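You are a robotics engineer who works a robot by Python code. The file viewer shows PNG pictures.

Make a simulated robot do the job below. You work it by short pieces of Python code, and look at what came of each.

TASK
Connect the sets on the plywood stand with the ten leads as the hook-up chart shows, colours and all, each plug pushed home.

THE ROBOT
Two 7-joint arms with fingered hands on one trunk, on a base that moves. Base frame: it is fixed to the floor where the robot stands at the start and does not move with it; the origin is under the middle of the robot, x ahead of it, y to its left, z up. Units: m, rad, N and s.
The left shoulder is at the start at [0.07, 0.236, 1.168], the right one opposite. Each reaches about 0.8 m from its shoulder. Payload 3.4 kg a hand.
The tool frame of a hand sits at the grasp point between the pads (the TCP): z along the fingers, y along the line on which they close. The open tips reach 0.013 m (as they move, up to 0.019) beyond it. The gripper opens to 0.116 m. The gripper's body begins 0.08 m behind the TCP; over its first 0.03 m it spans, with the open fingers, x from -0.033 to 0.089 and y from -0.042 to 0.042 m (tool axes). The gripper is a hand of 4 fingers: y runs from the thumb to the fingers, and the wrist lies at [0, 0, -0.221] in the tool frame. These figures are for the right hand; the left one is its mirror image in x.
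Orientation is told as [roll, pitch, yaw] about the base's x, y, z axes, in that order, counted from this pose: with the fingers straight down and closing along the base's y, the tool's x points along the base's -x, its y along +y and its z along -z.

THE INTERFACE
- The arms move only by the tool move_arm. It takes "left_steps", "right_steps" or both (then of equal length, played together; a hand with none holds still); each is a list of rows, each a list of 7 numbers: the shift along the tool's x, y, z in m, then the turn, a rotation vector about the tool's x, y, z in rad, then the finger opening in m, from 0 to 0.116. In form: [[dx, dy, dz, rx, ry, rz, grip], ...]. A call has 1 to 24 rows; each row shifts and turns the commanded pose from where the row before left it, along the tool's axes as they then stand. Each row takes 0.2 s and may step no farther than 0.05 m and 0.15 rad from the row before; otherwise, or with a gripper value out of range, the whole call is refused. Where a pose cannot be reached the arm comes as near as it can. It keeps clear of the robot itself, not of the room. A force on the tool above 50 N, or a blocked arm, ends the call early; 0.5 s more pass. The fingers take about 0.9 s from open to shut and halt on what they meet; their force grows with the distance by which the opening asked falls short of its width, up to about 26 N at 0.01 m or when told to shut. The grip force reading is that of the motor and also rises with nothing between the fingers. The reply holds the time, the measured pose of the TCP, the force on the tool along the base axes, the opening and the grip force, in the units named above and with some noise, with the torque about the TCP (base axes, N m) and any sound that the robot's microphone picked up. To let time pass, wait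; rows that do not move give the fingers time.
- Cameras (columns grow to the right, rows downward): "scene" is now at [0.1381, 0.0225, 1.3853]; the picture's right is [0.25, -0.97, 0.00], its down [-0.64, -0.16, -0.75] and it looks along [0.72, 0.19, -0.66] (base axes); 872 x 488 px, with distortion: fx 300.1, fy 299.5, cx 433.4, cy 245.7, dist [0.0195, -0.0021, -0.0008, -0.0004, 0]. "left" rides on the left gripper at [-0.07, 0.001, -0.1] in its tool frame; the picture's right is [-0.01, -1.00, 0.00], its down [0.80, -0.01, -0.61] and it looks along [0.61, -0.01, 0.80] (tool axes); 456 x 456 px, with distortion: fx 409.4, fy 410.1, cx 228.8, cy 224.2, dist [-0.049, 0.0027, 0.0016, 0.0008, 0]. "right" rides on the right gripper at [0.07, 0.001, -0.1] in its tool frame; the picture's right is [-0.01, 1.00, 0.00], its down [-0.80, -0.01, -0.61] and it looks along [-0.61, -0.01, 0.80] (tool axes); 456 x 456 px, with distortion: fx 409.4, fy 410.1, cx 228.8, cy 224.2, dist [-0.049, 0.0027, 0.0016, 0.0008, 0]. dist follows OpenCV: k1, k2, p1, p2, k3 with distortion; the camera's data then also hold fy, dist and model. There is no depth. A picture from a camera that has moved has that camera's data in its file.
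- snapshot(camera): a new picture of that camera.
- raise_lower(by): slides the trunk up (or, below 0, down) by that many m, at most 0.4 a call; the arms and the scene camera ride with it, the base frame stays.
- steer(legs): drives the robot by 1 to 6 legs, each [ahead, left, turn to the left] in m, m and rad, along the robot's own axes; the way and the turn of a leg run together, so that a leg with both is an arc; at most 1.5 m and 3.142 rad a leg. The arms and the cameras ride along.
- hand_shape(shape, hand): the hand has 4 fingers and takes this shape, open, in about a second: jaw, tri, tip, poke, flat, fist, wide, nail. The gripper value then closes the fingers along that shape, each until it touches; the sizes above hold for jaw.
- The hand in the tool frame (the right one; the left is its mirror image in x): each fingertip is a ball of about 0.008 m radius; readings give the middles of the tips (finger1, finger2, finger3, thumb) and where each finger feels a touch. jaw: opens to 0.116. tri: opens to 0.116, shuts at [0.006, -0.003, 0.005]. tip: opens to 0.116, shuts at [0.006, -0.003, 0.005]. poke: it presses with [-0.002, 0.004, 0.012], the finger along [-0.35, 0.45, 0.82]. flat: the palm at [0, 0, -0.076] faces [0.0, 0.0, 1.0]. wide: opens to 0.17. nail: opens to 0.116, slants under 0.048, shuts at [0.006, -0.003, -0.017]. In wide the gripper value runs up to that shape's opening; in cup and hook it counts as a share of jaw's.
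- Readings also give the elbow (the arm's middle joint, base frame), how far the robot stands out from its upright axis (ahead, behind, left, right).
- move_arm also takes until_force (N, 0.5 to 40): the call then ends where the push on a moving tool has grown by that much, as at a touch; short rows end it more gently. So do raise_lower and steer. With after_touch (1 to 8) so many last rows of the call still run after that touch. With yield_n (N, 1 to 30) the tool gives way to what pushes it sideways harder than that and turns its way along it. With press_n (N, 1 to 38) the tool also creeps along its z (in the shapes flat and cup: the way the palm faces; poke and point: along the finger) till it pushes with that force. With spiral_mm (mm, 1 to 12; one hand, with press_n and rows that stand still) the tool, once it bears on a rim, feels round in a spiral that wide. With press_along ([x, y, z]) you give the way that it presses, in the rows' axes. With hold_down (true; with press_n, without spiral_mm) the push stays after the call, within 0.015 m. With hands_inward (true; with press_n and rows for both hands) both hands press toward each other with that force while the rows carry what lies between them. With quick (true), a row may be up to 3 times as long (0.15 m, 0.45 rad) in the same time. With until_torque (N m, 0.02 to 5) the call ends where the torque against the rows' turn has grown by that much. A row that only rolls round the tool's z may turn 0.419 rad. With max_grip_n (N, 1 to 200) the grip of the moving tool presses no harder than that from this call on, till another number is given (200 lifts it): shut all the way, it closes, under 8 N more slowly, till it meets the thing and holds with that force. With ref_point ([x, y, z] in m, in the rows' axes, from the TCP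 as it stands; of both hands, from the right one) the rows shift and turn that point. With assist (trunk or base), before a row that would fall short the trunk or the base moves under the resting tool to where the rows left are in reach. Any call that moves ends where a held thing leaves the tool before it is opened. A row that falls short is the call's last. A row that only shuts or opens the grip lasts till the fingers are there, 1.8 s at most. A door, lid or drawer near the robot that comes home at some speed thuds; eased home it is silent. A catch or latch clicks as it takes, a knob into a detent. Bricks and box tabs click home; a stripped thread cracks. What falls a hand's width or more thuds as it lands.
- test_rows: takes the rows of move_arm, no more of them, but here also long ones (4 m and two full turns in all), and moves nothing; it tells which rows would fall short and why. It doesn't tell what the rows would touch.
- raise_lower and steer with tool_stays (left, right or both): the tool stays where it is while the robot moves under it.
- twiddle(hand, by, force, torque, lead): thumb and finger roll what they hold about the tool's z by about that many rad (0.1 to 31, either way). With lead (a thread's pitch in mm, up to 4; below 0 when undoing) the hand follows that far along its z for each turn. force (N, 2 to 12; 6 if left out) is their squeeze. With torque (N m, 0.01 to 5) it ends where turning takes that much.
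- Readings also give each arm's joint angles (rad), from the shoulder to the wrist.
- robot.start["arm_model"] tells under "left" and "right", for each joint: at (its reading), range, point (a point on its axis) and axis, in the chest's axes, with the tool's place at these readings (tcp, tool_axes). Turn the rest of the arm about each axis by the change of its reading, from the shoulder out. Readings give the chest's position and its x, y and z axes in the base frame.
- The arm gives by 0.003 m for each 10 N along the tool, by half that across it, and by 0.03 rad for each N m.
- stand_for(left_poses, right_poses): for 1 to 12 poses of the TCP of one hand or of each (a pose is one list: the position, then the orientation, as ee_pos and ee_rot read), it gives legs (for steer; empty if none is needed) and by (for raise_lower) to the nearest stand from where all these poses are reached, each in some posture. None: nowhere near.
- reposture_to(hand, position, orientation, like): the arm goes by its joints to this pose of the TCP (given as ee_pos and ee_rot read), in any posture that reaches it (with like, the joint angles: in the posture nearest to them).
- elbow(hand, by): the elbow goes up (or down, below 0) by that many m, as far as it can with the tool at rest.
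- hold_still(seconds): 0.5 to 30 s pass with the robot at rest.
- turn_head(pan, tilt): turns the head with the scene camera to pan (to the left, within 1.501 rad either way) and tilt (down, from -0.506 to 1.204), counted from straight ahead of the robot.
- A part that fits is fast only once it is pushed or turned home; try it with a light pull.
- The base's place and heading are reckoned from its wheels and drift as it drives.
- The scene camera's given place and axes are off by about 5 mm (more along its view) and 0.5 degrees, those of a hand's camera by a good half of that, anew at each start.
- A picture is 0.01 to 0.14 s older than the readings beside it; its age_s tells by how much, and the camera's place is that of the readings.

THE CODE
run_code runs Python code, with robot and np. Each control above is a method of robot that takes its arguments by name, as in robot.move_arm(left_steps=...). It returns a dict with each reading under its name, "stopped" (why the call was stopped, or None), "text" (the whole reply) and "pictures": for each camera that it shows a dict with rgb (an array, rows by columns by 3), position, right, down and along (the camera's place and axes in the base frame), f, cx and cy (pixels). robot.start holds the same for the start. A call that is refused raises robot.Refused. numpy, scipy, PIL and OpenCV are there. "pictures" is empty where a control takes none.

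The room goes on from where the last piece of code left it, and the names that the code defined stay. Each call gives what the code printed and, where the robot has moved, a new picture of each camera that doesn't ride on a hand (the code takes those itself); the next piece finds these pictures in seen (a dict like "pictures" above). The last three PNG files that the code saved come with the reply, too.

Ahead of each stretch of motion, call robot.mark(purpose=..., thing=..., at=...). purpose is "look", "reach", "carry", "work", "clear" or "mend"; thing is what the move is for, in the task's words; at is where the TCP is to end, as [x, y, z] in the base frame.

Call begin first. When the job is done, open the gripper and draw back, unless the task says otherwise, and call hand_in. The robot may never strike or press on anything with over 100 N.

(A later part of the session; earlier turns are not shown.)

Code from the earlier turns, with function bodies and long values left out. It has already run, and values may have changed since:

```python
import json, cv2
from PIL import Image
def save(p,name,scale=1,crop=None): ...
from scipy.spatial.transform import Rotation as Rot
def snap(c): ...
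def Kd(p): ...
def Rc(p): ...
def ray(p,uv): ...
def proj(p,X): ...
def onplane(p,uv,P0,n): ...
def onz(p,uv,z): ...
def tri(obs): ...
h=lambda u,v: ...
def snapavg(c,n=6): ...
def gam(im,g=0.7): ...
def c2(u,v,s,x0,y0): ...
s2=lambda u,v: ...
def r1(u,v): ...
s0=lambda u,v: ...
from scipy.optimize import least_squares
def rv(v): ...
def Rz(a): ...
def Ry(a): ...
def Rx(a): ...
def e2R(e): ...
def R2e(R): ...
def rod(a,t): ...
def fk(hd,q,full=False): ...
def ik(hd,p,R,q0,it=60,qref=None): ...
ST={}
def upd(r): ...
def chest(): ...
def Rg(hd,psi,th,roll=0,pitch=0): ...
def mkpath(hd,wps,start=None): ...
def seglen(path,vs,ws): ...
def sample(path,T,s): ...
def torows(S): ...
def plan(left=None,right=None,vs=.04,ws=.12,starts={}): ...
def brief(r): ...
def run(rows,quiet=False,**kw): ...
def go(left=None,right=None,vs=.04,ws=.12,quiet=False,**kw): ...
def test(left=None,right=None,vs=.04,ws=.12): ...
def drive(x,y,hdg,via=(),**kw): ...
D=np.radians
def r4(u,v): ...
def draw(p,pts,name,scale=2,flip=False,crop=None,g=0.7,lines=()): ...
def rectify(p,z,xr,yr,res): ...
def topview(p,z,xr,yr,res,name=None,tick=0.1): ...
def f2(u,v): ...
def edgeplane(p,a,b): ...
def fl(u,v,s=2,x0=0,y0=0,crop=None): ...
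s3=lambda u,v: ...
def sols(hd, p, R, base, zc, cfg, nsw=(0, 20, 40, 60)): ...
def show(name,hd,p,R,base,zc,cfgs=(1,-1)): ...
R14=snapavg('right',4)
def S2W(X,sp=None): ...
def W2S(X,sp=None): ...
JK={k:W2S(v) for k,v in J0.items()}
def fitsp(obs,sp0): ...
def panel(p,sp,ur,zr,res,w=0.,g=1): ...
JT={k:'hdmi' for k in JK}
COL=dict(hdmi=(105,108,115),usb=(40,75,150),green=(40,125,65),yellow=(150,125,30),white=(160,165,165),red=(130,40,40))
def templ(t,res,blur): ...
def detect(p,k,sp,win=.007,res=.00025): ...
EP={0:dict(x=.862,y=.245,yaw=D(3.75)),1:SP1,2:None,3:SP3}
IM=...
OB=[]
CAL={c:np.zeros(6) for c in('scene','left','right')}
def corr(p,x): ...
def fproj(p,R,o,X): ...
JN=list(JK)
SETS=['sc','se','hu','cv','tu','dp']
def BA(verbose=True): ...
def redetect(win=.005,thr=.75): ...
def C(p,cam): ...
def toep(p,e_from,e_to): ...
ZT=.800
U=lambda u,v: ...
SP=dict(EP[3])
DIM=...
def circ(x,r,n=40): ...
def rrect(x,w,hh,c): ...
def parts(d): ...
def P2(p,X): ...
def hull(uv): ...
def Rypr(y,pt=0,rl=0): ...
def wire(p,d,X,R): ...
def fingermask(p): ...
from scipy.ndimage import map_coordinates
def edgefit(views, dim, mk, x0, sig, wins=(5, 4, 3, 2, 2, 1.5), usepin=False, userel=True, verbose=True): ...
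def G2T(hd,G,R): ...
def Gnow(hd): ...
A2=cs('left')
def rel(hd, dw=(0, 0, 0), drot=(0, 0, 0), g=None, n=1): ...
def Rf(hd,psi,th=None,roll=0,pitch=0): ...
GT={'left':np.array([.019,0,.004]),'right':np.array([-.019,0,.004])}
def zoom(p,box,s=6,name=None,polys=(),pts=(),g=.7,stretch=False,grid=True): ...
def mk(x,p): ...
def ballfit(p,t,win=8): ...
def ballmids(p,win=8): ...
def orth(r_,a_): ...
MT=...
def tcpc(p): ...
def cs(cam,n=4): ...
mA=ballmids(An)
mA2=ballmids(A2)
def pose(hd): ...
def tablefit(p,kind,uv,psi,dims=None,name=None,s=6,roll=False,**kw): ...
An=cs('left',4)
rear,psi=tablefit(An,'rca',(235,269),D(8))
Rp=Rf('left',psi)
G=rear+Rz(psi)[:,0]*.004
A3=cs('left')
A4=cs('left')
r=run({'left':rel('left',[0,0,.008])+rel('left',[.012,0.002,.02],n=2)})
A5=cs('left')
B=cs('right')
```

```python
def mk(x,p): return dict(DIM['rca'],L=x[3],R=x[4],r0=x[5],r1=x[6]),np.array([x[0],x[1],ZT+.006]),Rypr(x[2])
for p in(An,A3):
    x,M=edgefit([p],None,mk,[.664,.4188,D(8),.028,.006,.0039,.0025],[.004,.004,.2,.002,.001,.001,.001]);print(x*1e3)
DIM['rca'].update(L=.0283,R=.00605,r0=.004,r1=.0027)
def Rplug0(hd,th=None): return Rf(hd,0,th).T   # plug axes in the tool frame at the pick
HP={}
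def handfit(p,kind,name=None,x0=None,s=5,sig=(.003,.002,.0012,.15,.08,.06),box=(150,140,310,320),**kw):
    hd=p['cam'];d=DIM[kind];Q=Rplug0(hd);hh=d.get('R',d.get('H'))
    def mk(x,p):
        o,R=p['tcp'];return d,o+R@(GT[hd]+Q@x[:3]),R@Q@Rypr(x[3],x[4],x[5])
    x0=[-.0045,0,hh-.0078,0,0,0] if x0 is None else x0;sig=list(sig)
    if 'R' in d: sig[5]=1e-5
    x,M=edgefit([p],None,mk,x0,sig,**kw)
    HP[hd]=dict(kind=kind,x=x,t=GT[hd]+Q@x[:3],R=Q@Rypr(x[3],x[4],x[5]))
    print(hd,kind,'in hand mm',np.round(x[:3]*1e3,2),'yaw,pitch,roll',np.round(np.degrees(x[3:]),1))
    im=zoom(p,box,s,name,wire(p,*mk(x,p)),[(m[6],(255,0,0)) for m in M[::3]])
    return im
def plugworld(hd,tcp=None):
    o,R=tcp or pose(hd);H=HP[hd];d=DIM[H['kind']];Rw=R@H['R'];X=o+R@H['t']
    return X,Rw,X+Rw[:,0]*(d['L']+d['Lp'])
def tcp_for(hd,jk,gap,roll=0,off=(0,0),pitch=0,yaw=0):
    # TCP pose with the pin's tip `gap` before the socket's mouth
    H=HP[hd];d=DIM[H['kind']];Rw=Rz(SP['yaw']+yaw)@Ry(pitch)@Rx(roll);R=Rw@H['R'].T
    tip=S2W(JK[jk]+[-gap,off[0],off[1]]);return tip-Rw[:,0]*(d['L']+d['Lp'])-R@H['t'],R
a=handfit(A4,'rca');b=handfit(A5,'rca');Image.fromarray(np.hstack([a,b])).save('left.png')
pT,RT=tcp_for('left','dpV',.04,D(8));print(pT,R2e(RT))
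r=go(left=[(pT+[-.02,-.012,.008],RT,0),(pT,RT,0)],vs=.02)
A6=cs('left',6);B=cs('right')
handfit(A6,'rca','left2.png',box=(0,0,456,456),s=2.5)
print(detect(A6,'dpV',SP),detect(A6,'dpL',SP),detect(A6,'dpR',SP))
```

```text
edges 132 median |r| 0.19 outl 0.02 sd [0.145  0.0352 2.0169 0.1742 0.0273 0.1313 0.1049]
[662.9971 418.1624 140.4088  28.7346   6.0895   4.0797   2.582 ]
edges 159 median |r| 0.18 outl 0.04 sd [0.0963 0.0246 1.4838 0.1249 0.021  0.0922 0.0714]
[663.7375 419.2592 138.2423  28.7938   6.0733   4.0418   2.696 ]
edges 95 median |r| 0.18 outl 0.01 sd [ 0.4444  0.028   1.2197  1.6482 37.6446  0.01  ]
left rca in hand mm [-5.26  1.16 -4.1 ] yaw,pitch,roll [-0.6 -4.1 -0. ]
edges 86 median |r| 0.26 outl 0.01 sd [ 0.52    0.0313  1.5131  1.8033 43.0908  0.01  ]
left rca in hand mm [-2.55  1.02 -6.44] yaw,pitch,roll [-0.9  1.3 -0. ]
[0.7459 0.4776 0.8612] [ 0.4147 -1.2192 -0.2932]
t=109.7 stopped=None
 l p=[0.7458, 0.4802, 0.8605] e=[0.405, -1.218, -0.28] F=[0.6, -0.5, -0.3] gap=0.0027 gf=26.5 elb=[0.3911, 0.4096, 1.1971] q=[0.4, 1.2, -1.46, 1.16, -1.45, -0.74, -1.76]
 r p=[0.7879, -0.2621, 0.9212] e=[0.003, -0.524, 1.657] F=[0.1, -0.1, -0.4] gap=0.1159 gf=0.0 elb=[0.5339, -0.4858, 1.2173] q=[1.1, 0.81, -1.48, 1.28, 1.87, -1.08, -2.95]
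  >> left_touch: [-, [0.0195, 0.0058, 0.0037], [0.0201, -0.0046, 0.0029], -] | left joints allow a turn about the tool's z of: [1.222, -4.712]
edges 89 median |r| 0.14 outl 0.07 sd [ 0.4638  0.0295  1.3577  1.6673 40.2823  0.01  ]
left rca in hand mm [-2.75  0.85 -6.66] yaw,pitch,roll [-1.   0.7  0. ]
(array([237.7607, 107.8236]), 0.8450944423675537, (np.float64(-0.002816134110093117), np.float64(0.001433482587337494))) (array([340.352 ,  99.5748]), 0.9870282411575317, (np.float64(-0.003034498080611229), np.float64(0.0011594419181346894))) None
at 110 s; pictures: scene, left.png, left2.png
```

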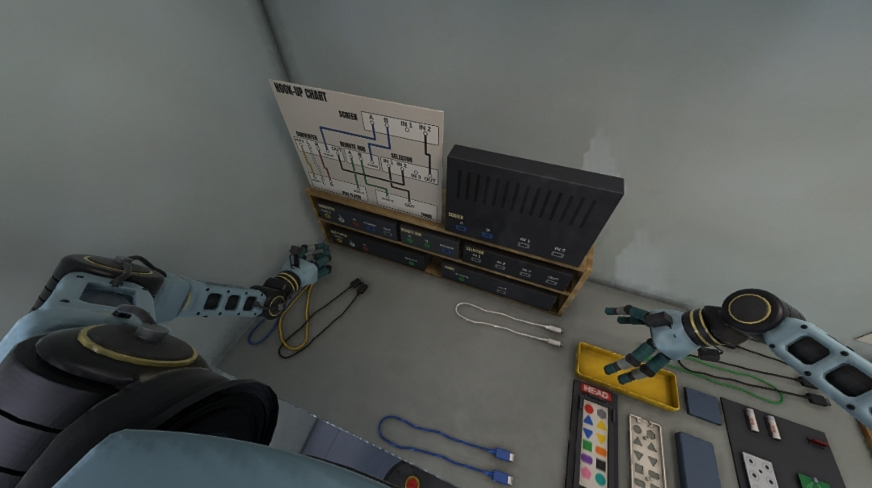

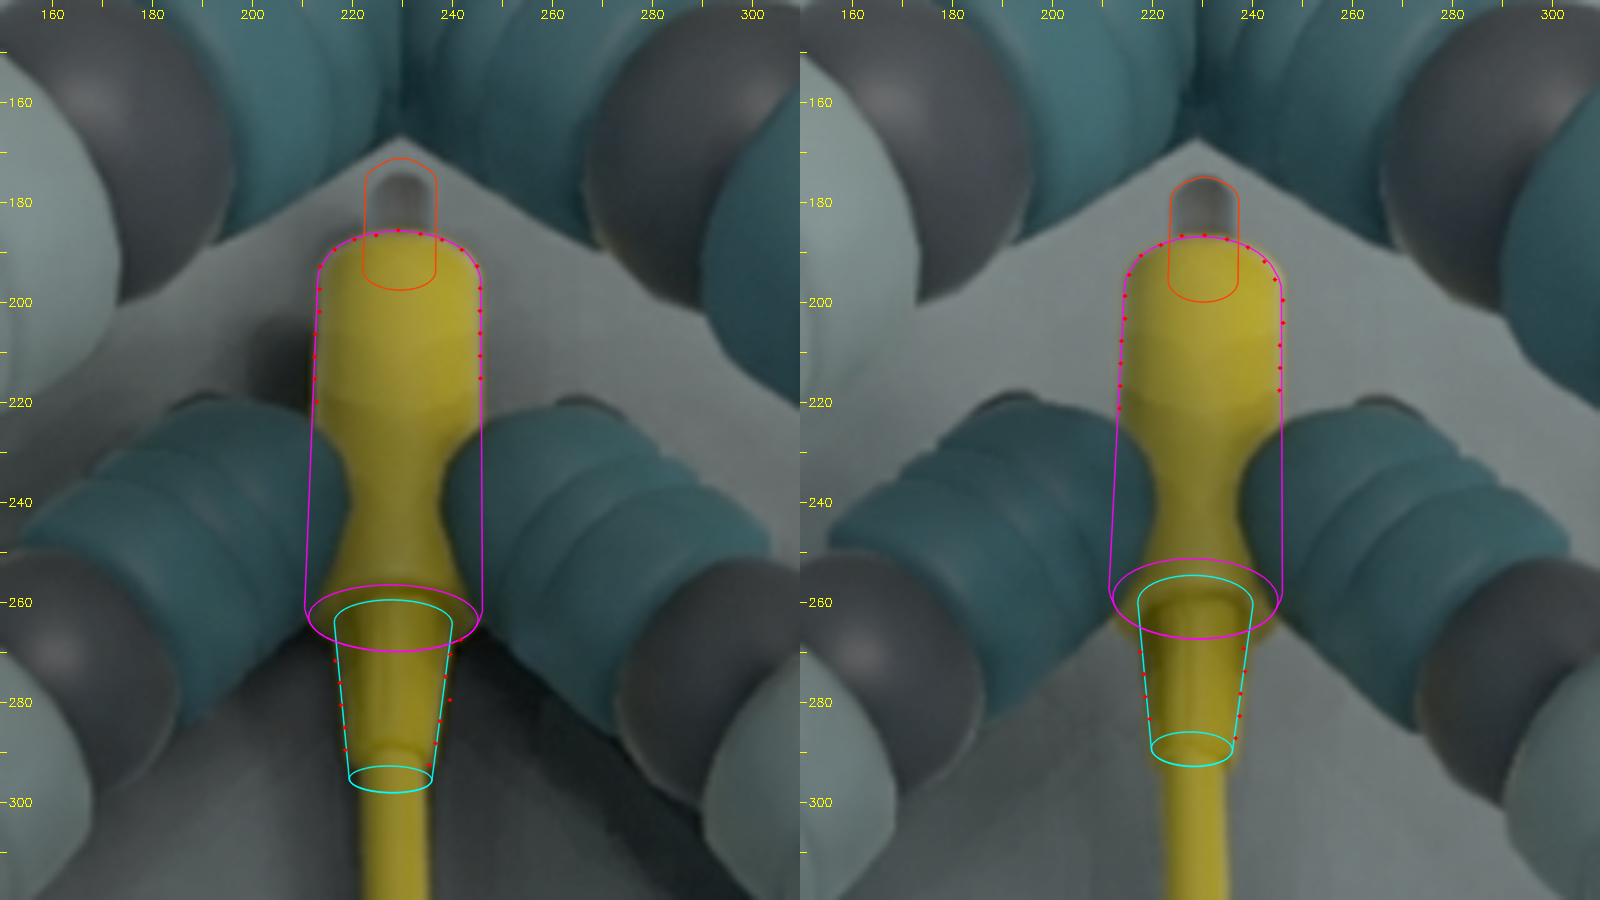

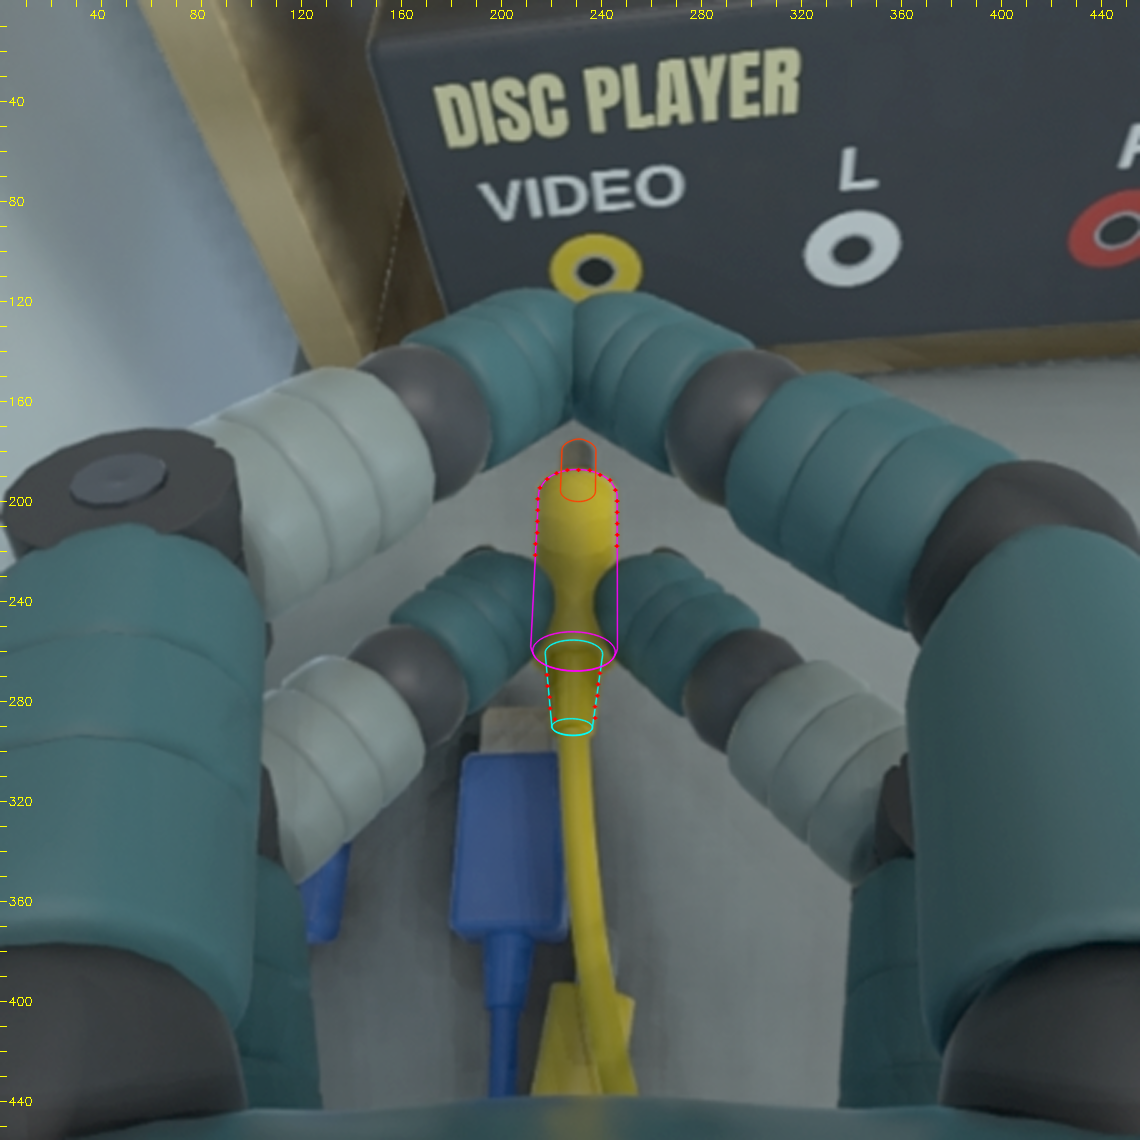

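```python
MT['left'][0]=np.array([-.07,.001,-.1])
# fingertip observations: (camera, raw picture, tool point pair half-gap, pixel pair)
BALL=[]
for p,m in((An,mA),(A2,mA2)):
    for sx,y,u0,u1,e in m: BALL.append(('left',p['raw'],sx,y,np.array(u0),np.array(u1)))
def BA(verbose=True,dns=(.0005,.0015),reg=True):
    names=list(dict.fromkeys(o[5] for o in OB));eps=sorted(set(o[1] for o in OB));grp=[]
    for nm in names:
        oo=[o for o in OB if o[5]==nm];grp.append((oo[0][0],eps.index(oo[0][1]),oo[0][2],Rc(oo[0][2]),np.array([JN.index(o[3]) for o in oo]),np.array([o[4] for o in oo])))
    si=np.array([SETS.index(k[:2]) for k in JN]);cams=['scene','left','right'];nj=len(JN)
    x0=np.r_[np.concatenate([CAL[c] for c in cams]),[JK[k][1] for k in JN],[[JK[k][2] for k in JN if k[:2]==s][0] for s in SETS],np.zeros(6),np.ravel([[EP[e]['x'],EP[e]['y'],EP[e]['yaw']] for e in eps]),np.zeros(6*len(names))]
    def un(x):
        a=18;cal=x[:18].reshape(3,6);u=x[a:a+nj];a+=nj;z=x[a:a+6];w=x[a+6:a+12];a+=12
        return cal,np.c_[w[si],u,z[si]],w,x[a:a+3*len(eps)].reshape(-1,3),x[a+3*len(eps):].reshape(-1,6)
    sg=np.array([[.004,.004,.007,.007,.007,.007],[.002,.002,.0035,.004,.004,.004],[.002,.002,.0035,.004,.004,.004]])
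    I=JN.index;known=[('dpV','dpL',.045),('dpL','dpR',.045),('cvV','cvL',.045),('cvL','cvR',.045),('selIN1','selIN2',.06),('selIN2','selIN3',.06),('selIN3','selOUT',.06),('scrA','scrB',.06),('hubA','hubB',.048)]
    def f(x,raw=False):
        cal,J,w,ep,dn=un(x);out=[]
        for (cam,e,p,R,ids,uv),d in zip(grp,dn):
            c=cal[cams.index(cam)]+d;X=J[ids]@Rz(ep[e,2]).T+[ep[e,0],ep[e,1],0]
            out.append((fproj(p,R@rv(c[3:]),p['position']+R@c[:3],X)-uv).ravel()/.15)
        if raw: return out
        for cam,p,sx,y,u0,u1 in BALL:
            t,Rm=MT[cam];c=cal[cams.index(cam)];uv=fproj(p,Rm@rv(c[3:]),t+Rm@c[:3],np.array([[sx*.019,-y,.0047],[sx*.019,y,.0047]]))
            out.append((uv.mean(0)-(u0+u1)/2)/[.7,1.5])
        return np.concatenate(out+[(cal/sg).ravel(),w/.0001,[J[I('hubA'),1]/1e-5],[(J[I(a),1]-J[I(b),1]-d)/5e-5 for a,b,d in known],(dn/np.repeat(dns,3)).ravel()])
    s=least_squares(f,x0,x_scale=1e-3,loss='soft_l1',f_scale=2.5,max_nfev=30)
    cal,J,w,ep,dn=un(s.x)
    for i,c in enumerate(cams):CAL[c]=cal[i]
    for i,k in enumerate(JN):JK[k]=J[i]
    for i,e in enumerate(eps):EP[e]=dict(x=ep[i,0],y=ep[i,1],yaw=ep[i,2])
    if verbose:
        print('cal',cal*1e3);print({k:np.round(v[1:]*1e3,1).tolist() for k,v in JK.items()});print(ep)
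        for n,o,d in zip(names,f(s.x,True),dn): print(n,len(o)//2,'rms %.2f'%(np.sqrt(np.mean(o**2))*.15),np.round(d*1e3,1))
IM+= [('left',3,A2['raw'],'A2'),('left',3,A3['raw'],'A3x'),('left',3,A6['raw'],'A6')]
IM[:]=[i for i in IM if i[3]!='A3x']
redetect(.006,.8);BA(dns=(.0003,.0008))
```

```text
cal [[  3.0842  -3.895   -1.7521 -13.9631  -1.9856   0.7869]
 [ -0.2542   0.0873  -1.204   -3.8844  -4.7968   0.5029]
 [  0.5106  -0.4051   1.2095   3.7943   0.1865   1.8563]]
{'scrA': [-133.1, 1032.5], 'scrB': [-193.1, 1032.5], 'scrIN1': [-273.3, 1032.5], 'selIN1': [-178.3, 936.7], 'selIN2': [-238.3, 936.7], 'selIN3': [-298.3, 936.7], 'selOUT': [-358.3, 936.7], 'hubA': [0.0, 936.4], 'hubB': [-48.0, 936.4], 'hubP': [-101.1, 936.4], 'tuOUT': [-258.4, 836.7], 'tuRem': [-147.9, 836.7], 'dpRem': [2.0, 836.4], 'dpR': [152.2, 836.4], 'cvR': [162.2, 936.3], 'cvP': [115.1, 936.3], 'cvOUT': [64.0, 936.3], 'cvL': [207.2, 936.3], 'cvV': [252.2, 936.3], 'dpL': [197.2, 836.4], 'dpV': [242.2, 836.4], 'scrIN2': [-343.4, 1032.5]}
[[0.852  0.2401 0.0691]
 [0.8557 0.2395 0.0686]
 [0.8365 0.2449 0.0801]
 [0.8379 0.2454 0.0808]]
S0 7 rms 0.04 [ 0.   0.   0.1 -0.3  0.1  0.1]
S1 11 rms 0.05 [ 0.  -0.  -0.  -0.   0.1 -0.3]
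S2 13 rms 0.05 [ 0.  -0.1 -0.1  0.3 -0.5  0. ]
R0 4 rms 0.03 [ 0.1 -0.  -0.   0.1  0.3 -0.1]
R1 12 rms 0.06 [-0.1 -0.2  0.3  0.8 -0.8  0.1]
S3 13 rms 0.05 [-0.1 -0.1  0.   0.6 -0.1  0.3]
R3 4 rms 0.07 [ 0.  -0.1 -0.1  0.5  0.6  0.4]
S4 10 rms 0.08 [-0.1  0.  -0.  -0.3 -0.3 -0.3]
R4 5 rms 0.05 [-0.   0.2 -0.2 -0.9 -0.3 -0.1]
S13 11 rms 0.07 [ 0.1  0.   0.1 -0.1  0.4  0. ]
R13 4 rms 0.02 [ 0.1  0.1  0.  -0.4  0.3 -0.2]
S14 15 rms 0.04 [ 0.1  0.1 -0.  -0.3  0.2  0.1]
L14 7 rms 0.06 [ 0.4 -0.1 -0.1  0.3  0.7  1.2]
R14 1 rms 0.01 [-0.1 -0.  -0.   0.  -0.1  0. ]
A1 4 rms 0.06 [ 0.   0.1  0.1 -0.1 -0.2 -0.7]
A2 6 rms 0.04 [-0.4  0.1 -0.1 -0.3 -0.8  0.2]
A6 2 rms 0.14 [-0.1 -0.1  0.2 -0.1 -0.  -0.5]
at 110 s; pictures: none, as the robot has not moved
```

```python
ZT=.8004;SP=dict(EP[3]);DIM['rca'].update(L=.0287,R=.00607,r0=.004,r1=.0026,Lp=.0085)
def recal(p):
    p.update(corr(p['raw'],CAL[p['cam']]))
    if p['cam']!='scene': p['tcp']=tcpc(p)
for p in(A4,A5,A6):recal(p)
def gripfit(p,kind,name=None,s=5,box=(150,140,310,320),x0=None):
    # plug still on the table, in the closed fingers
    hd=p['cam'];d=DIM[kind];hh=d.get('R',d.get('H'));o,R=p['tcp'];Rw=R@Rplug0(hd);psi=np.arctan2(Rw[1,0],Rw[0,0])
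    X0=o+R@GT[hd]-Rw[:,0]*.0045
    mk=lambda x,p:(d,np.array([x[0],x[1],ZT+hh]),Rypr(x[2]))
    x,M=edgefit([p],None,mk,[X0[0],X0[1],psi] if x0 is None else x0,[.004,.003,.2],wins=(7,5,4,3,2,1.5));_,X,Rq=mk(x,p)
    Q=Rplug0(hd);t=R.T@(X-o);e=Rot.from_matrix(Q.T@R.T@Rq).as_euler('ZYX')
    HP[hd]=dict(kind=kind,t=t,R=R.T@Rq,x=np.r_[Q.T@(t-GT[hd]),e],ref=p);HP[hd]['x0']=HP[hd]['x'].copy()
    print(hd,kind,'on table, in hand mm',np.round(HP[hd]['x'][:3]*1e3,2),'ypr',np.round(np.degrees(e),1))
    return zoom(p,box,s,name,wire(p,d,X,Rq),[(m[6],(255,0,0)) for m in M[::3]])
def handfit(p,name=None,s=5,sig=(.0004,.002,.0003,.1,.04,.05),box=(150,140,310,320),stretch=False,x0=None,**kw):
    # pose change about the pinch point since the pick
    hd=p['cam'];H=HP[hd];d=DIM[H['kind']];Q=Rplug0(hd);xr=H['x0'];c=np.array([-xr[0],0,0]);piv=xr[:3]+Rypr(*xr[3:])@c
    def loc(x):
        Rq=Rypr(*(xr[3:]+x[3:]));return piv+x[:3]-Rq@c,Rq
    def mk(x,p):
        o,R=p['tcp'];t,Rq=loc(x);return d,o+R@(GT[hd]+Q@t),R@Q@Rq
    sig=list(sig)
    if 'R' in d: sig[5]=1e-5
    x,M=edgefit([p],None,mk,np.zeros(6) if x0 is None else x0,sig,**kw);t,Rq=loc(x)
    H.update(t=GT[hd]+Q@t,R=Q@Rq,x=np.r_[t,xr[3:]+x[3:]])
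    print(hd,'change mm',np.round(x[:3]*1e3,2),'ypr',np.round(np.degrees(x[3:]),1),'now',np.round(t*1e3,1),np.round(np.degrees(H['x'][3:]),1))
    return zoom(p,box,s,name,wire(p,*mk(x,p)),[(m[6],(255,0,0)) for m in M[::3]],stretch=stretch)
def jackwire(p,k,off=np.zeros(3)):
    t=JT[k];c=JK[k]+off
    if t in('hdmi','usb'): sh=[rrect(0,.012,.0065,.0015),rrect(0,.0073 if t=='hdmi' else .0064,.0027,.0002)]
    else: sh=[circ(0,.008),circ(0,.0021 if t=='green' else .0031)]
    return [(P2(p,S2W(c+v)),(0,255,0)) for v in sh]
def status(hd,jk,tcp=None):
    X,Rw,tip=plugworld(hd,tcp);e=W2S(tip)-JK[jk];a=Rot.from_matrix(Rz(-SP['yaw'])@Rw).as_euler('ZYX',degrees=True)
    print('tip-jack mm (in,left,up)',np.round(e*1e3,2),'ypr',np.round(a,1));return e
a=gripfit(A4,'rca');b=handfit(A6);Image.fromarray(np.hstack([a,b])).save('left.png')
print(detect(A6,'dpV',SP),detect(A6,'dpL',SP))
status('left','dpV')
pT,RT=tcp_for('left','dpV',.003,D(8))
r=go(left=[(pT,RT,0)],vs=.008)
A7=cs('left',6);handfit(A7);status('left','dpV')
_=zoom(A7,(150,110,330,300),5,'left2.png',wire(A7,DIM['rca'],*plugworld('left')[:2])+jackwire(A7,'dpV')+jackwire(A7,'dpL'))
```

```text
edges 94 median |r| 0.23 outl 0.03 sd [0.0563 0.0292 1.7049]
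left rca on table, in hand mm [-6.17  1.22 -1.88] ypr [-0.5  0.  -0.1]
edges 90 median |r| 0.14 outl 0.04 sd [ 0.4272  0.0251  0.9119  1.658  29.8038  0.01  ]
left change mm [ 3.2  -0.36 -5.32] ypr [-0.5 -0.4  0. ] now [-3.   0.9 -7.2] [-1.  -0.3 -0.1]
(array([237.7584, 107.8023]), 0.8426239490509033, (np.float64(-9.553371369838715e-05), np.float64(0.00011921291798353196))) (array([340.3519,  99.576 ]), 0.9846662282943726, (np.float64(-0.00024008582159876823), np.float64(-0.00012234147638082505)))
tip-jack mm (in,left,up) [-40.01   2.15  -1.  ] ypr [-0.  -1.3  7.9]
t=111.4 stopped=None
 l p=[0.7833, 0.4834, 0.862] e=[0.382, -1.2, -0.261] F=[-0.2, -0.5, -0.6] gap=0.0027 gf=25.4 elb=[0.4094, 0.3979, 1.1882] q=[0.48, 1.13, -1.45, 1.06, -1.5, -0.63, -1.72]
 r p=[0.7881, -0.262, 0.9211] e=[0.003, -0.524, 1.657] F=[-0.6, 0.2, 0.6] gap=0.1159 gf=0.2 elb=[0.5339, -0.4858, 1.2173] q=[1.1, 0.81, -1.48, 1.28, 1.87, -1.08, -2.95]
  >> left_touch: [-, [0.0199, 0.0058, 0.0048], [0.0208, -0.0043, 0.0035], -] | left joints allow a turn about the tool's z of: [1.222, -4.712]
edges 89 median |r| 0.24 outl 0.01 sd [ 0.1893  0.0265  0.3486  1.6934 13.8051  0.01  ]
left change mm [ 0.36 -0.34 -0.17] ypr [0.1 3.7 0. ] now [-5.8  0.9 -1.7] [-0.4  3.7 -0.1]
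tip-jack mm (in,left,up) [-5.43  1.33  1.89] ypr [1.1 3.7 7.7]
at 111 s; pictures: scene, left.png, left2.png
```

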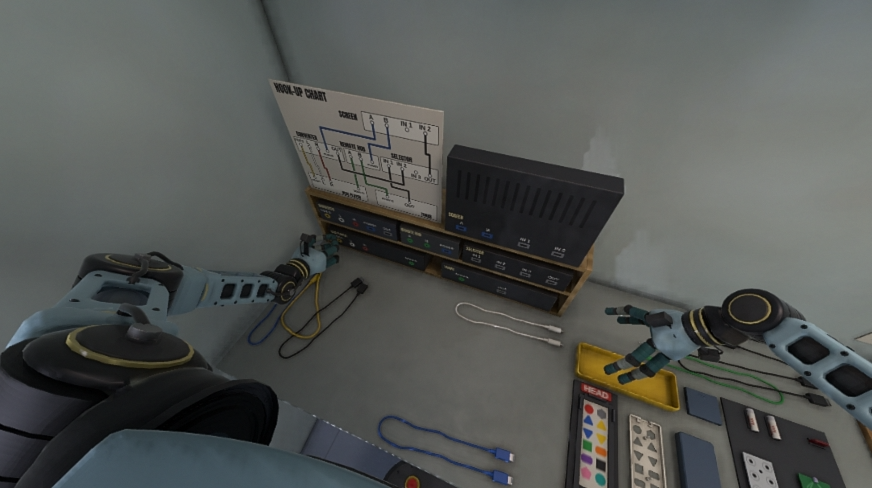

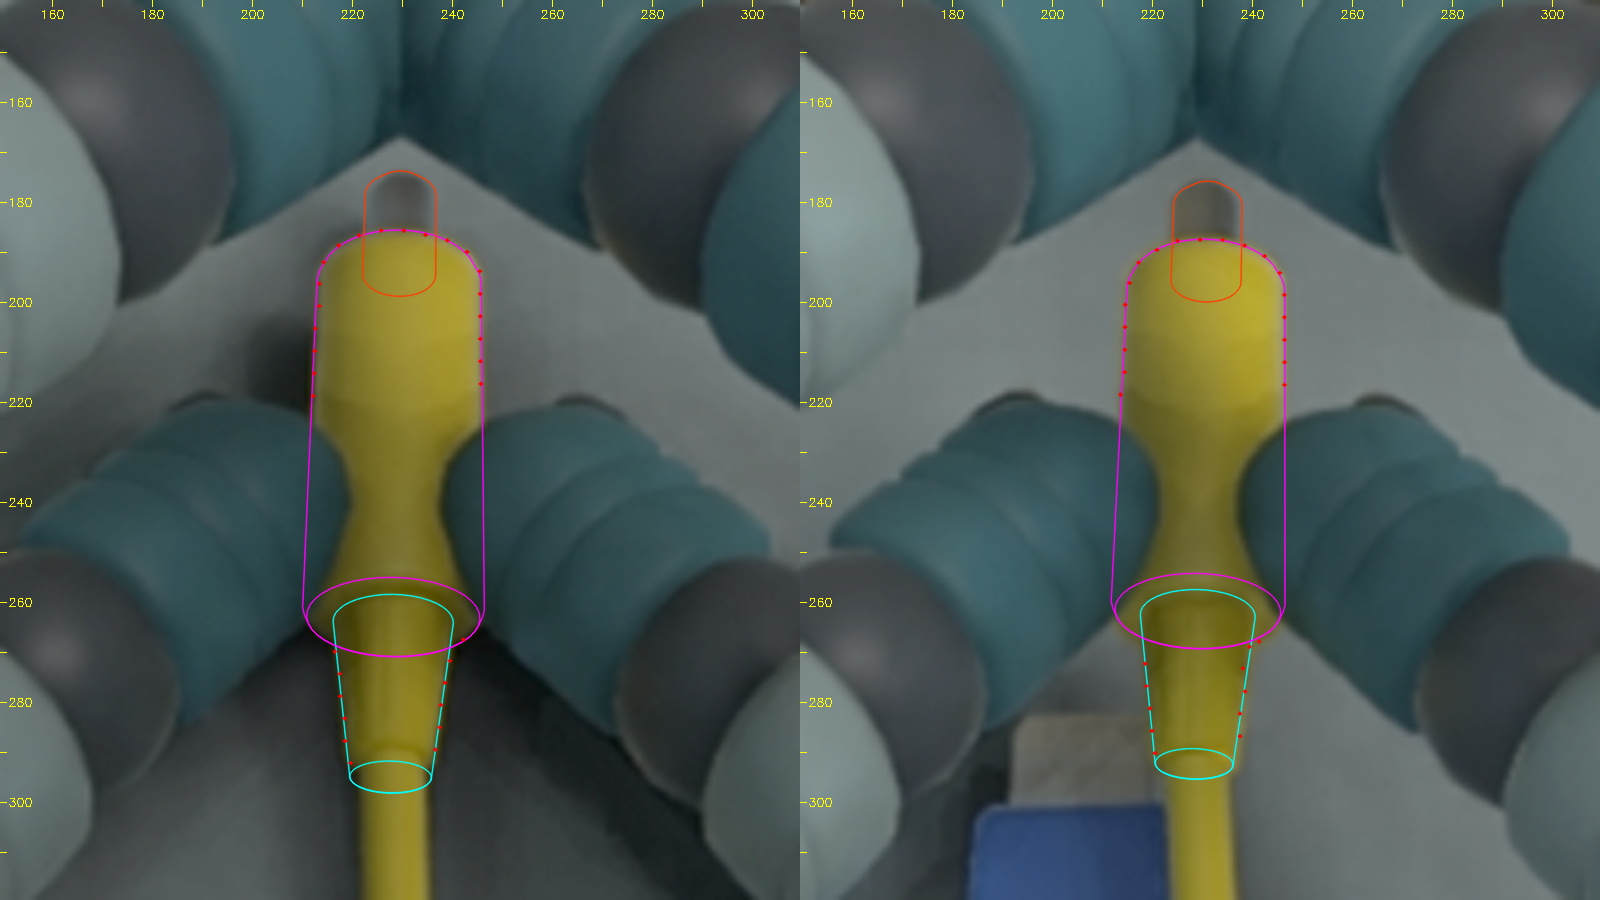

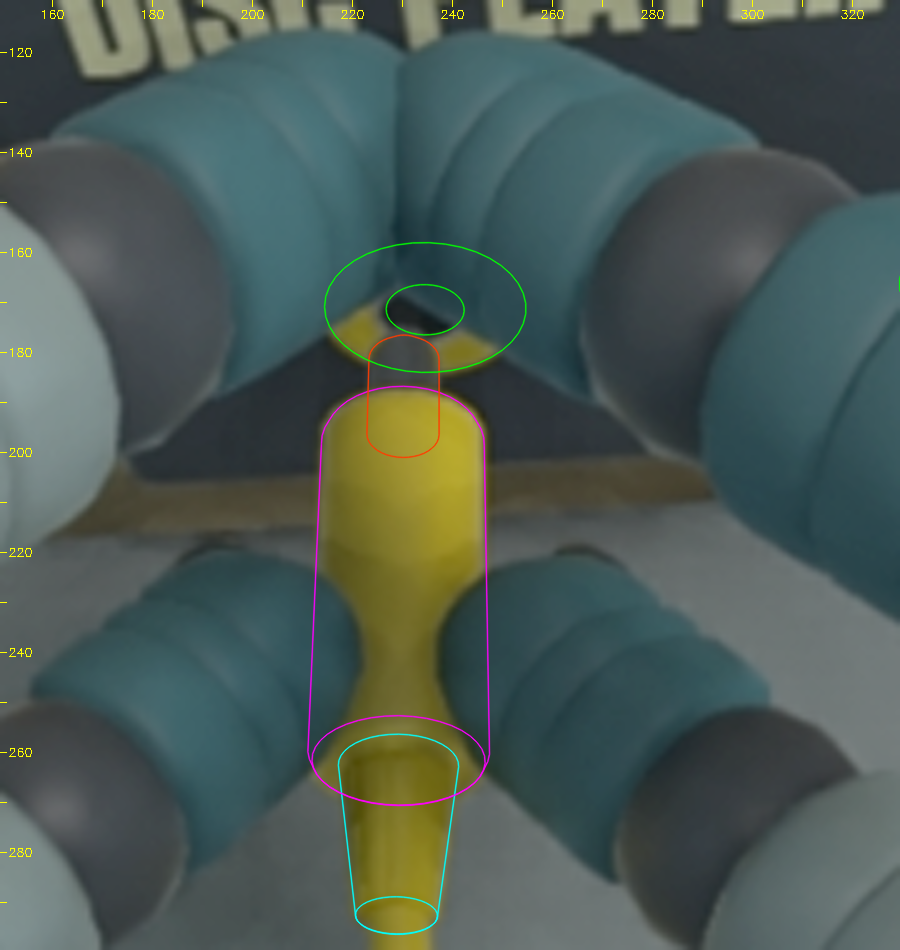

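```python
def edgefit(views,dim,mk,x0,sig,wins=(5,4,3,2,2,1.5),usepin=False,userel=True,verbose=True,extra=None,bias=.4,xinit=None):
    x0=np.r_[np.array(x0,float),0];x=x0.copy();sig=np.r_[np.array(sig,float),bias]
    if xinit is not None: x[:-1]=xinit
    ims=[cv2.GaussianBlur(np.sqrt(p['rgb'].astype(np.float32)+4)*16,(0,0),.6) for p in views];fm=[fingermask(p) for p in views]
    for win in wins:
        M=[]
        for p,im,m in zip(views,ims,fm):
            d,X,R=mk(x[:-1],p);ps=parts(d);uvs=[P2(p,v@R.T+X) for v in ps[:3]];hs=[hull(u).astype(np.float32) for u in uvs]
            front=(np.array(p['position'])-X)@R[:,0]>d['L']
            for k in range(3):
                if (k==2 and not usepin) or (k==1 and not userel): continue
                idx=cv2.convexHull(uvs[k].astype(np.float32),returnPoints=False).ravel();c=uvs[k][idx].mean(0);acc=0
                for i,j in zip(idx,np.roll(idx,-1)):
                    e=uvs[k][j]-uvs[k][i];l=np.linalg.norm(e)
                    if l<1e-6: continue
                    n=np.array([e[1],-e[0]])/l
                    if n@(uvs[k][i]-c)<0:n=-n
                    for s in np.arange(acc,l,1.5):
                        a=s/l;q=uvs[k][i]+a*e
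                        if not(8<q[0]<im.shape[1]-8 and 8<q[1]<im.shape[0]-8) or m[int(round(q[1]+n[1]*1.5)),int(round(q[0]+n[0]*1.5))]: continue
                        if any(cv2.pointPolygonTest(hs[o],(float(q[0]),float(q[1])),True)>-1 for o in range(3) if o!=k and (o!=2 or k!=0 or front)): continue
                        lp=ps[k][i]*(1-a)+ps[k][j]*a
                        if k==1 and lp[0]<-d['Lr']+.0005: continue
                        ts=np.arange(-win-.5,win+.51,.25);pp=q+ts[:,None]*n
                        pr=np.stack([map_coordinates(im[...,ch],[pp[:,1],pp[:,0]],order=1) for ch in range(3)],1)
                        g=np.linalg.norm(pr[4:]-pr[:-4],axis=1);t=ts[2:-2];b=(g*np.exp(-.25*(t/win)**2)).argmax()
                        if b==0 or b==len(g)-1 or g[b]<2.: continue
                        den=g[b-1]-2*g[b]+g[b+1];tt=t[b]+(.125*(g[b-1]-g[b+1])/den if den<0 else 0)
                        M.append((p,k,i,j,a,n,q+np.clip(tt,-win,win)*n,min(1,g[b]/12)))
                    acc=(acc-l)%1.5
        def edges(x):
            out=[]
            for p in views:
                d,X,R=mk(x[:-1],p);ps=parts(d);uvs=[P2(p,v@R.T+X) for v in ps[:3]]
                out+=[w*(n@(uvs[k][i]*(1-a)+uvs[k][j]*a-q)+x[-1]) for (pp,k,i,j,a,n,q,w) in M if pp is p]
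            return np.array(out)
        def f(x):
            r=edges(x)/.75;r=np.sign(r)*np.sqrt(np.log1p(r*r))*.75
            return np.r_[r,(x-x0)/sig,extra(x[:-1]) if extra else []]
        s=least_squares(f,x,x_scale=sig);x=s.x
    r=edges(x)
    if verbose: print('edges',len(M),'med %.2f'%np.median(abs(r)),'outl %.2f'%np.mean(abs(r)>1),'bias %.2f'%x[-1],end='; ')
    return x[:-1],M
def neckshift(ref,p,d,X,Rq,rng=14):
    # shift of the neck's shading between the pick picture and now
    ps=parts(d);m=np.zeros((456,456),np.uint8)
    pl=hull(P2(ref,np.vstack([ps[1],circ(.002,d['r0']),circ(-d['Lr']-.002,.002)])@Rq.T+X));cv2.fillPoly(m,[np.round(pl).astype(np.int32)],1)
    m=cv2.erode(m,np.ones((5,5),np.uint8));vv,uu=np.nonzero(m)
    F=lambda q:(lambda g:cv2.GaussianBlur(g,(0,0),.7)-cv2.GaussianBlur(g,(0,0),3))(np.log(q['rgb'].astype(np.float32).sum(2)+30))
    G_=lambda q:cv2.Sobel(cv2.GaussianBlur(np.log(q['rgb'].astype(np.float32).sum(2)+30),(0,0),.8),cv2.CV_32F,0,1)
    a=G_(ref)[vv,uu];a=a-a.mean();b=G_(p);best=[]
    return a,b,uu,vv
def handfit(p,name=None,s=5,sig=(.0006,.002,.0005,.1,.06,.05),box=(150,140,310,320),stretch=False,xinit=None,neck=True,**kw):
    hd=p['cam'];H=HP[hd];d=DIM[H['kind']];Q=Rplug0(hd);xr=H['x0'];c=np.array([-xr[0],0,0]);piv=xr[:3]+Rypr(*xr[3:])@c;ref=H['ref']
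    def loc(x):
        Rq=Rypr(*(xr[3:]+x[3:]));return piv+x[:3]-Rq@c,Rq
    def mk(x,p):
        o,R=p['tcp'];t,Rq=loc(x);return d,o+R@(GT[hd]+Q@t),R@Q@Rq
    sig=list(sig)
    if 'R' in d: sig[5]=1e-5
    x,M=edgefit([p],None,mk,np.zeros(6),sig,xinit=xinit,verbose=False,wins=(7,5,3,2))
    extra=None
    if neck:
        pt=lambda x,p:(lambda m:P2(p,m[1]+m[2]@np.array([-.005,0,.0033]))[0])(mk(x,p))
        a,b,uu,vv=neckshift(ref,p,*mk(np.zeros(6),ref));du=(pt(x,p)-pt(np.zeros(6),ref))[0];ds=np.arange(-14,14.01,.1)
        sc=[np.corrcoef(a,map_coordinates(b,[vv+dv,uu+du],order=1))[0,1] for dv in ds];dv=ds[int(np.argmax(sc))];print('neck dv %.1f (ncc %.2f)'%(dv,max(sc)),end='; ')
        if max(sc)>.45: extra=lambda x:[((pt(x,p)-pt(np.zeros(6),ref))[1]-dv)/.25]
    x,M=edgefit([p],None,mk,np.zeros(6),sig,xinit=x,extra=extra,wins=(3,2,1.5),**kw);t,Rq=loc(x)
    H.update(t=GT[hd]+Q@t,R=Q@Rq,x=np.r_[t,xr[3:]+x[3:]],dx=x)
    print(hd,'change mm',np.round(x[:3]*1e3,2),'ypr',np.round(np.degrees(x[3:]),1),'now',np.round(t*1e3,1),np.round(np.degrees(H['x'][3:]),1))
    return zoom(p,box,s,name,wire(p,*mk(x,p)),[(m[6],(255,0,0)) for m in M[::3]],stretch=stretch)
DIM['rca']['Lr']=.0102
gripfit(A4,'rca')
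for p in(A4,A5,A6,A7):handfit(p)
status('left','dpV')
B=cs('right',10);c=P2(B,S2W(JK['dpV']))[0]
im=zoom(B,(c[0]-15,c[1]-25,c[0]+45,c[1]+25),14,None,wire(B,DIM['rca'],*plugworld('left')[:2])[:3]+sum([jackwire(B,k)[:1] for k in('dpV','dpL','dpR','dpRem')],[]),grid=False)
Image.fromarray(np.ascontiguousarray(im[::-1,::-1])).save('right.png')
```

```text
edges 91 med 0.24 outl 0.03 bias -0.03; left rca on table, in hand mm [-6.18  1.21 -1.88] ypr [-0.5  0.  -0.1]
neck dv -0.0 (ncc 1.00); edges 91 med 0.24 outl 0.03 bias -0.04; left change mm [ 0.02  0.   -0.03] ypr [-0.  -0.1  0. ] now [-6.2  1.2 -1.9] [-0.5 -0.  -0.1]
neck dv 1.2 (ncc 0.86); edges 94 med 0.18 outl 0.00 bias -0.52; left change mm [-0.24 -0.21 -0.22] ypr [-0.5 -0.4 -0. ] now [-6.4  1.1 -2.1] [-1.  -0.4 -0.1]
neck dv 1.8 (ncc 0.76); edges 92 med 0.15 outl 0.00 bias -0.58; left change mm [-0.41 -0.34 -0.29] ypr [-0.4 -0.5  0. ] now [-6.6  0.9 -2.2] [-0.9 -0.4 -0.1]
neck dv 2.5 (ncc 0.72); edges 92 med 0.18 outl 0.03 bias -0.29; left change mm [-0.49 -0.33 -0.33] ypr [ 0.1 -1.4 -0. ] now [-6.7  0.9 -2.4] [-0.4 -1.3 -0.1]
tip-jack mm (in,left,up) [-6.24  0.98  4.45] ypr [ 0.4 -1.4  7.7]
at 111 s; pictures: right.png
```

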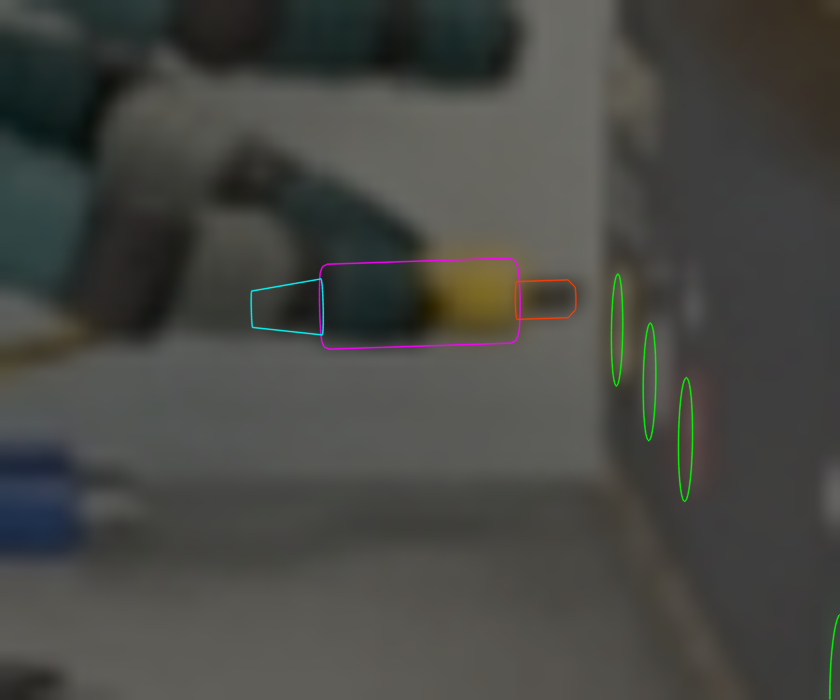

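```python
def look(hd,jk,name='left.png',**kw):
    p=cs(hd,6);handfit(p,**kw);e=status(hd,jk)
    zoom(p,(150,130,310,310),5,name,wire(p,DIM[HP[hd]['kind']],*plugworld(hd)[:2])+jackwire(p,jk),stretch=kw.get('stretch',False));return p,e
pT,RT=tcp_for('left','dpV',.002,D(8))
r=go(left=[(pT,RT,0)],vs=.004)
A8,e=look('left','dpV')
```

```text
t=112.4 stopped=None
 l p=[0.7872, 0.4817, 0.8576] e=[0.389, -1.173, -0.275] F=[-1.1, 0.0, -0.8] gap=0.0027 gf=25.7 elb=[0.4098, 0.3983, 1.1894] q=[0.5, 1.13, -1.45, 1.05, -1.51, -0.6, -1.73]
 r p=[0.7881, -0.262, 0.9211] e=[0.003, -0.524, 1.657] F=[-0.3, 0.7, -0.1] gap=0.1159 gf=0.0 elb=[0.5339, -0.4858, 1.2173] q=[1.1, 0.81, -1.48, 1.28, 1.87, -1.08, -2.95]
  >> left_touch: [-, [0.0198, 0.0055, 0.0041], [0.0195, -0.0043, 0.0043], -] | left joints allow a turn about the tool's z of: [1.222, -4.712]
neck dv 2.7 (ncc 0.72); edges 90 med 0.20 outl 0.07 bias -0.27; left change mm [-0.55 -0.37 -0.34] ypr [ 0.2 -1.5 -0. ] now [-6.7  0.8 -2.4] [-0.3 -1.4 -0.1]
tip-jack mm (in,left,up) [-4.57 -1.03  0.18] ypr [ 0.1 -0.1  8.3]
at 112 s; pictures: scene, left.png
```

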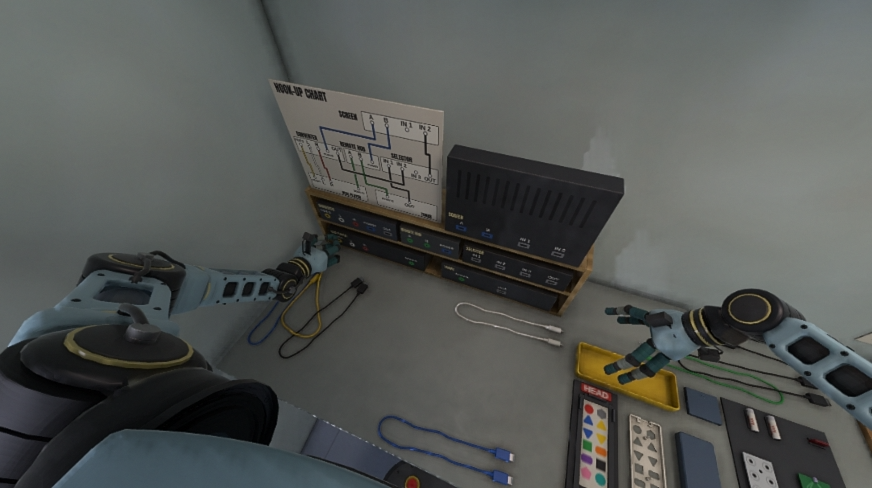

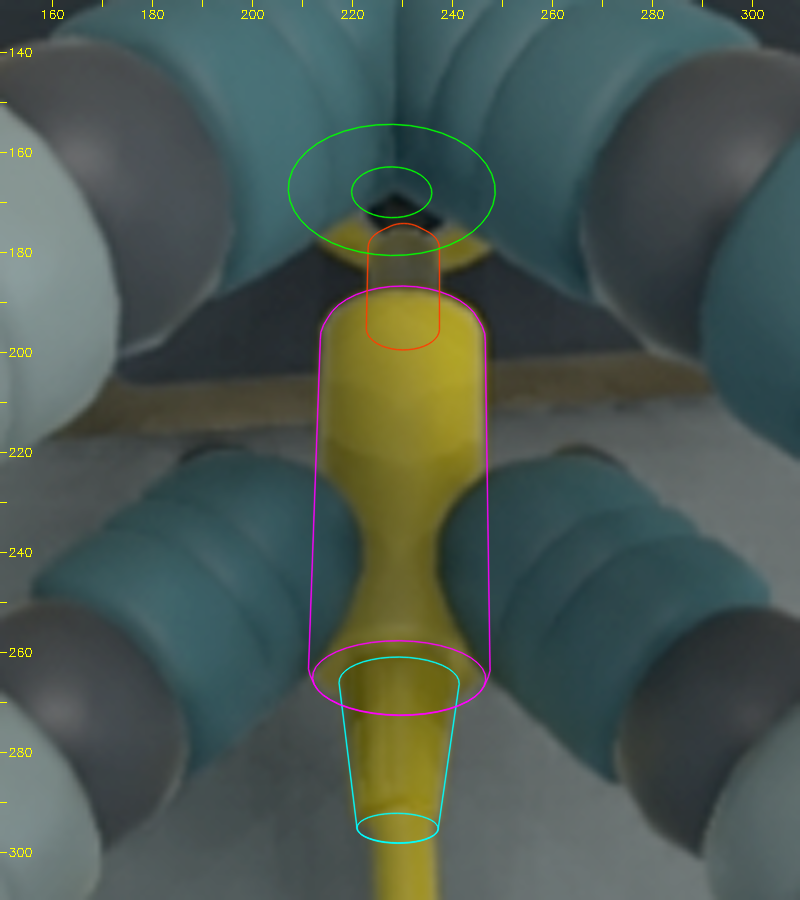

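```python
def ringfit(p,k,wins=(8,5,3,2),hd=None,verbose=True):
    # image shift of the jack's visible outer edge against its prediction
    im=cv2.GaussianBlur(np.sqrt(p['rgb'].astype(np.float32)+4)*16,(0,0),.6);m=fingermask(p);hd=p['cam']
    if hd in HP:
        for pl,_ in wire(p,DIM[HP[hd]['kind']],*plugworld(hd,p['tcp'])[:2])[:3]: cv2.fillPoly(m,[np.round(pl).astype(np.int32)],1)
    if JT[k] in('hdmi','usb'):
        c=rrect(0,.012,.0065,.0015);c=np.vstack([np.linspace(a,b,max(1,int(np.linalg.norm(b-a)/.0005)),endpoint=False) for a,b in zip(c,np.roll(c,-1,0))])
    else: c=circ(0,.008,120)
    q=P2(p,S2W(JK[k]+c));t=np.roll(q,-1,0)-np.roll(q,1,0);n=np.c_[t[:,1],-t[:,0]];n/=np.linalg.norm(n,axis=1)[:,None];n*=np.sign(((q-q.mean(0))*n).sum(1))[:,None]
    cv=np.sqrt(np.array(COL[JT[k]],float)+4)-np.sqrt(np.array([45,48,56.])+4);cv/=np.linalg.norm(cv);ch=im@cv.astype(np.float32);x=np.zeros(2)
    for w in wins:
        E=[];ts=np.arange(-w-.5,w+.51,.25)
        for qi,ni in zip(q+x,n):
            pp=qi+ts[:,None]*ni
            if pp.min()<1 or pp.max()>454: continue
            pr=map_coordinates(ch,[pp[:,1],pp[:,0]],order=1);g=pr[:-4]-pr[4:];b=g.argmax();e=qi+ts[2:-2][b]*ni
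            if g[b]<5 or b in(0,len(g)-1) or any(m[int(round(v[1])),int(round(v[0]))] for v in(e,e-ni,e+ni)): continue
            E.append(np.r_[ni,ni@(e-(qi-x))])
        E=np.array(E)
        if len(E)<6: return None
        x=least_squares(lambda x:np.r_[E[:,:2]@x-E[:,2],x*.03],x,loss='cauchy',f_scale=.6).x
    if verbose: print('ring shift px',np.round(x,2),'n',len(E),'med %.2f'%np.median(abs(E[:,:2]@x-E[:,2])))
    return x
for p,rd,e in((A6,(0.7458,0.4802,0.8605),[0.405,-1.218,-0.28]),(A7,(0.7833,0.4834,0.862),[0.382,-1.2,-0.261]),(A8,(0.7872,0.4817,0.8576),[0.389,-1.173,-0.275])):
    o,R=p['tcp'];dd=np.array(rd)-o;x=ringfit(p,'dpV');J=S2W(JK['dpV'])
    print('reading-cam',dd*1e3,'rot',Rot.from_matrix(e2R(e)@R.T).as_rotvec()*1e3,'shift expected if the reading is right',(P2(p,J-dd)-P2(p,J))[0])
q=snap('left');print(q['position'],A8['raw']['position'],q['age_s'])
```

```text
ring shift px [ 0.23 -0.37] n 83 med 0.31
reading-cam [-1.0313  1.4115 -0.2021] rot [-2.506  -2.3475  1.228 ] shift expected if the reading is right [ 3.2644 -2.0038]
ring shift px [-0.52  0.63] n 22 med 0.03
reading-cam [-1.4253  2.1695  0.7658] rot [-0.7952 -1.1559 -1.3783] shift expected if the reading is right [ 5.9317 -1.5665]
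ring shift px [3.43 3.85] n 24 med 0.24
reading-cam [0.1193 2.3415 0.0659] rot [-0.0429 -0.6201 -2.0924] shift expected if the reading is right [5.9755 0.2508]
[0.7208 0.4595 0.9581] [0.7208 0.4595 0.9581] 0.09
at 112 s; pictures: none, as the robot has not moved
```

```python
for i in range(3):
    p=cs('left',1);print(p['raw']['age_s'],p['raw']['position']);ringfit(p,'dpV')
B2=cs('right',10);c=P2(B2,S2W(JK['dpV']))[0]
im=zoom(B2,(c[0]-15,c[1]-25,c[0]+45,c[1]+25),14,None,wire(B2,DIM['rca'],*plugworld('left')[:2])[:3]+sum([jackwire(B2,k)[:1] for k in('dpV','dpL','dpR','dpRem')],[]),grid=False)
Image.fromarray(np.ascontiguousarray(im[::-1,::-1])).save('right.png')
def patchshift(a,b,c,r=10):
    x,y=int(c[0]),int(c[1]);f=lambda p:p['rgb'][y-r:y+r,x-r:x+r].astype(np.float32).mean(2)
    W=np.eye(2,3,dtype=np.float32);cv2.findTransformECC(f(a),f(b),W,cv2.MOTION_TRANSLATION,(3,100,1e-6),None,1);return W[:,2]
cc=P2(B2,plugworld('left')[0]+[.02,0,0])[0]
print('side shift px',patchshift(B,B2,cc,8),'background',patchshift(B,B2,P2(B2,S2W(JK['dpRem']))[0]),'model',P2(B2,plugworld('left',A8['tcp'])[2])-P2(B2,plugworld('left',A7['tcp'])[2]))
```

```text
0.09 [0.7208 0.4595 0.9581]
ring shift px [3.41 3.82] n 24 med 0.23
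0.09 [0.7208 0.4595 0.9581]
ring shift px [3.44 3.83] n 24 med 0.13
0.09 [0.7208 0.4595 0.9581]
ring shift px [3.45 3.81] n 24 med 0.18
side shift px [-1.317  -1.7724] background [-0.1079 -0.0804] model [[-0.8761 -2.2833]]
at 112 s; pictures: right.png
```

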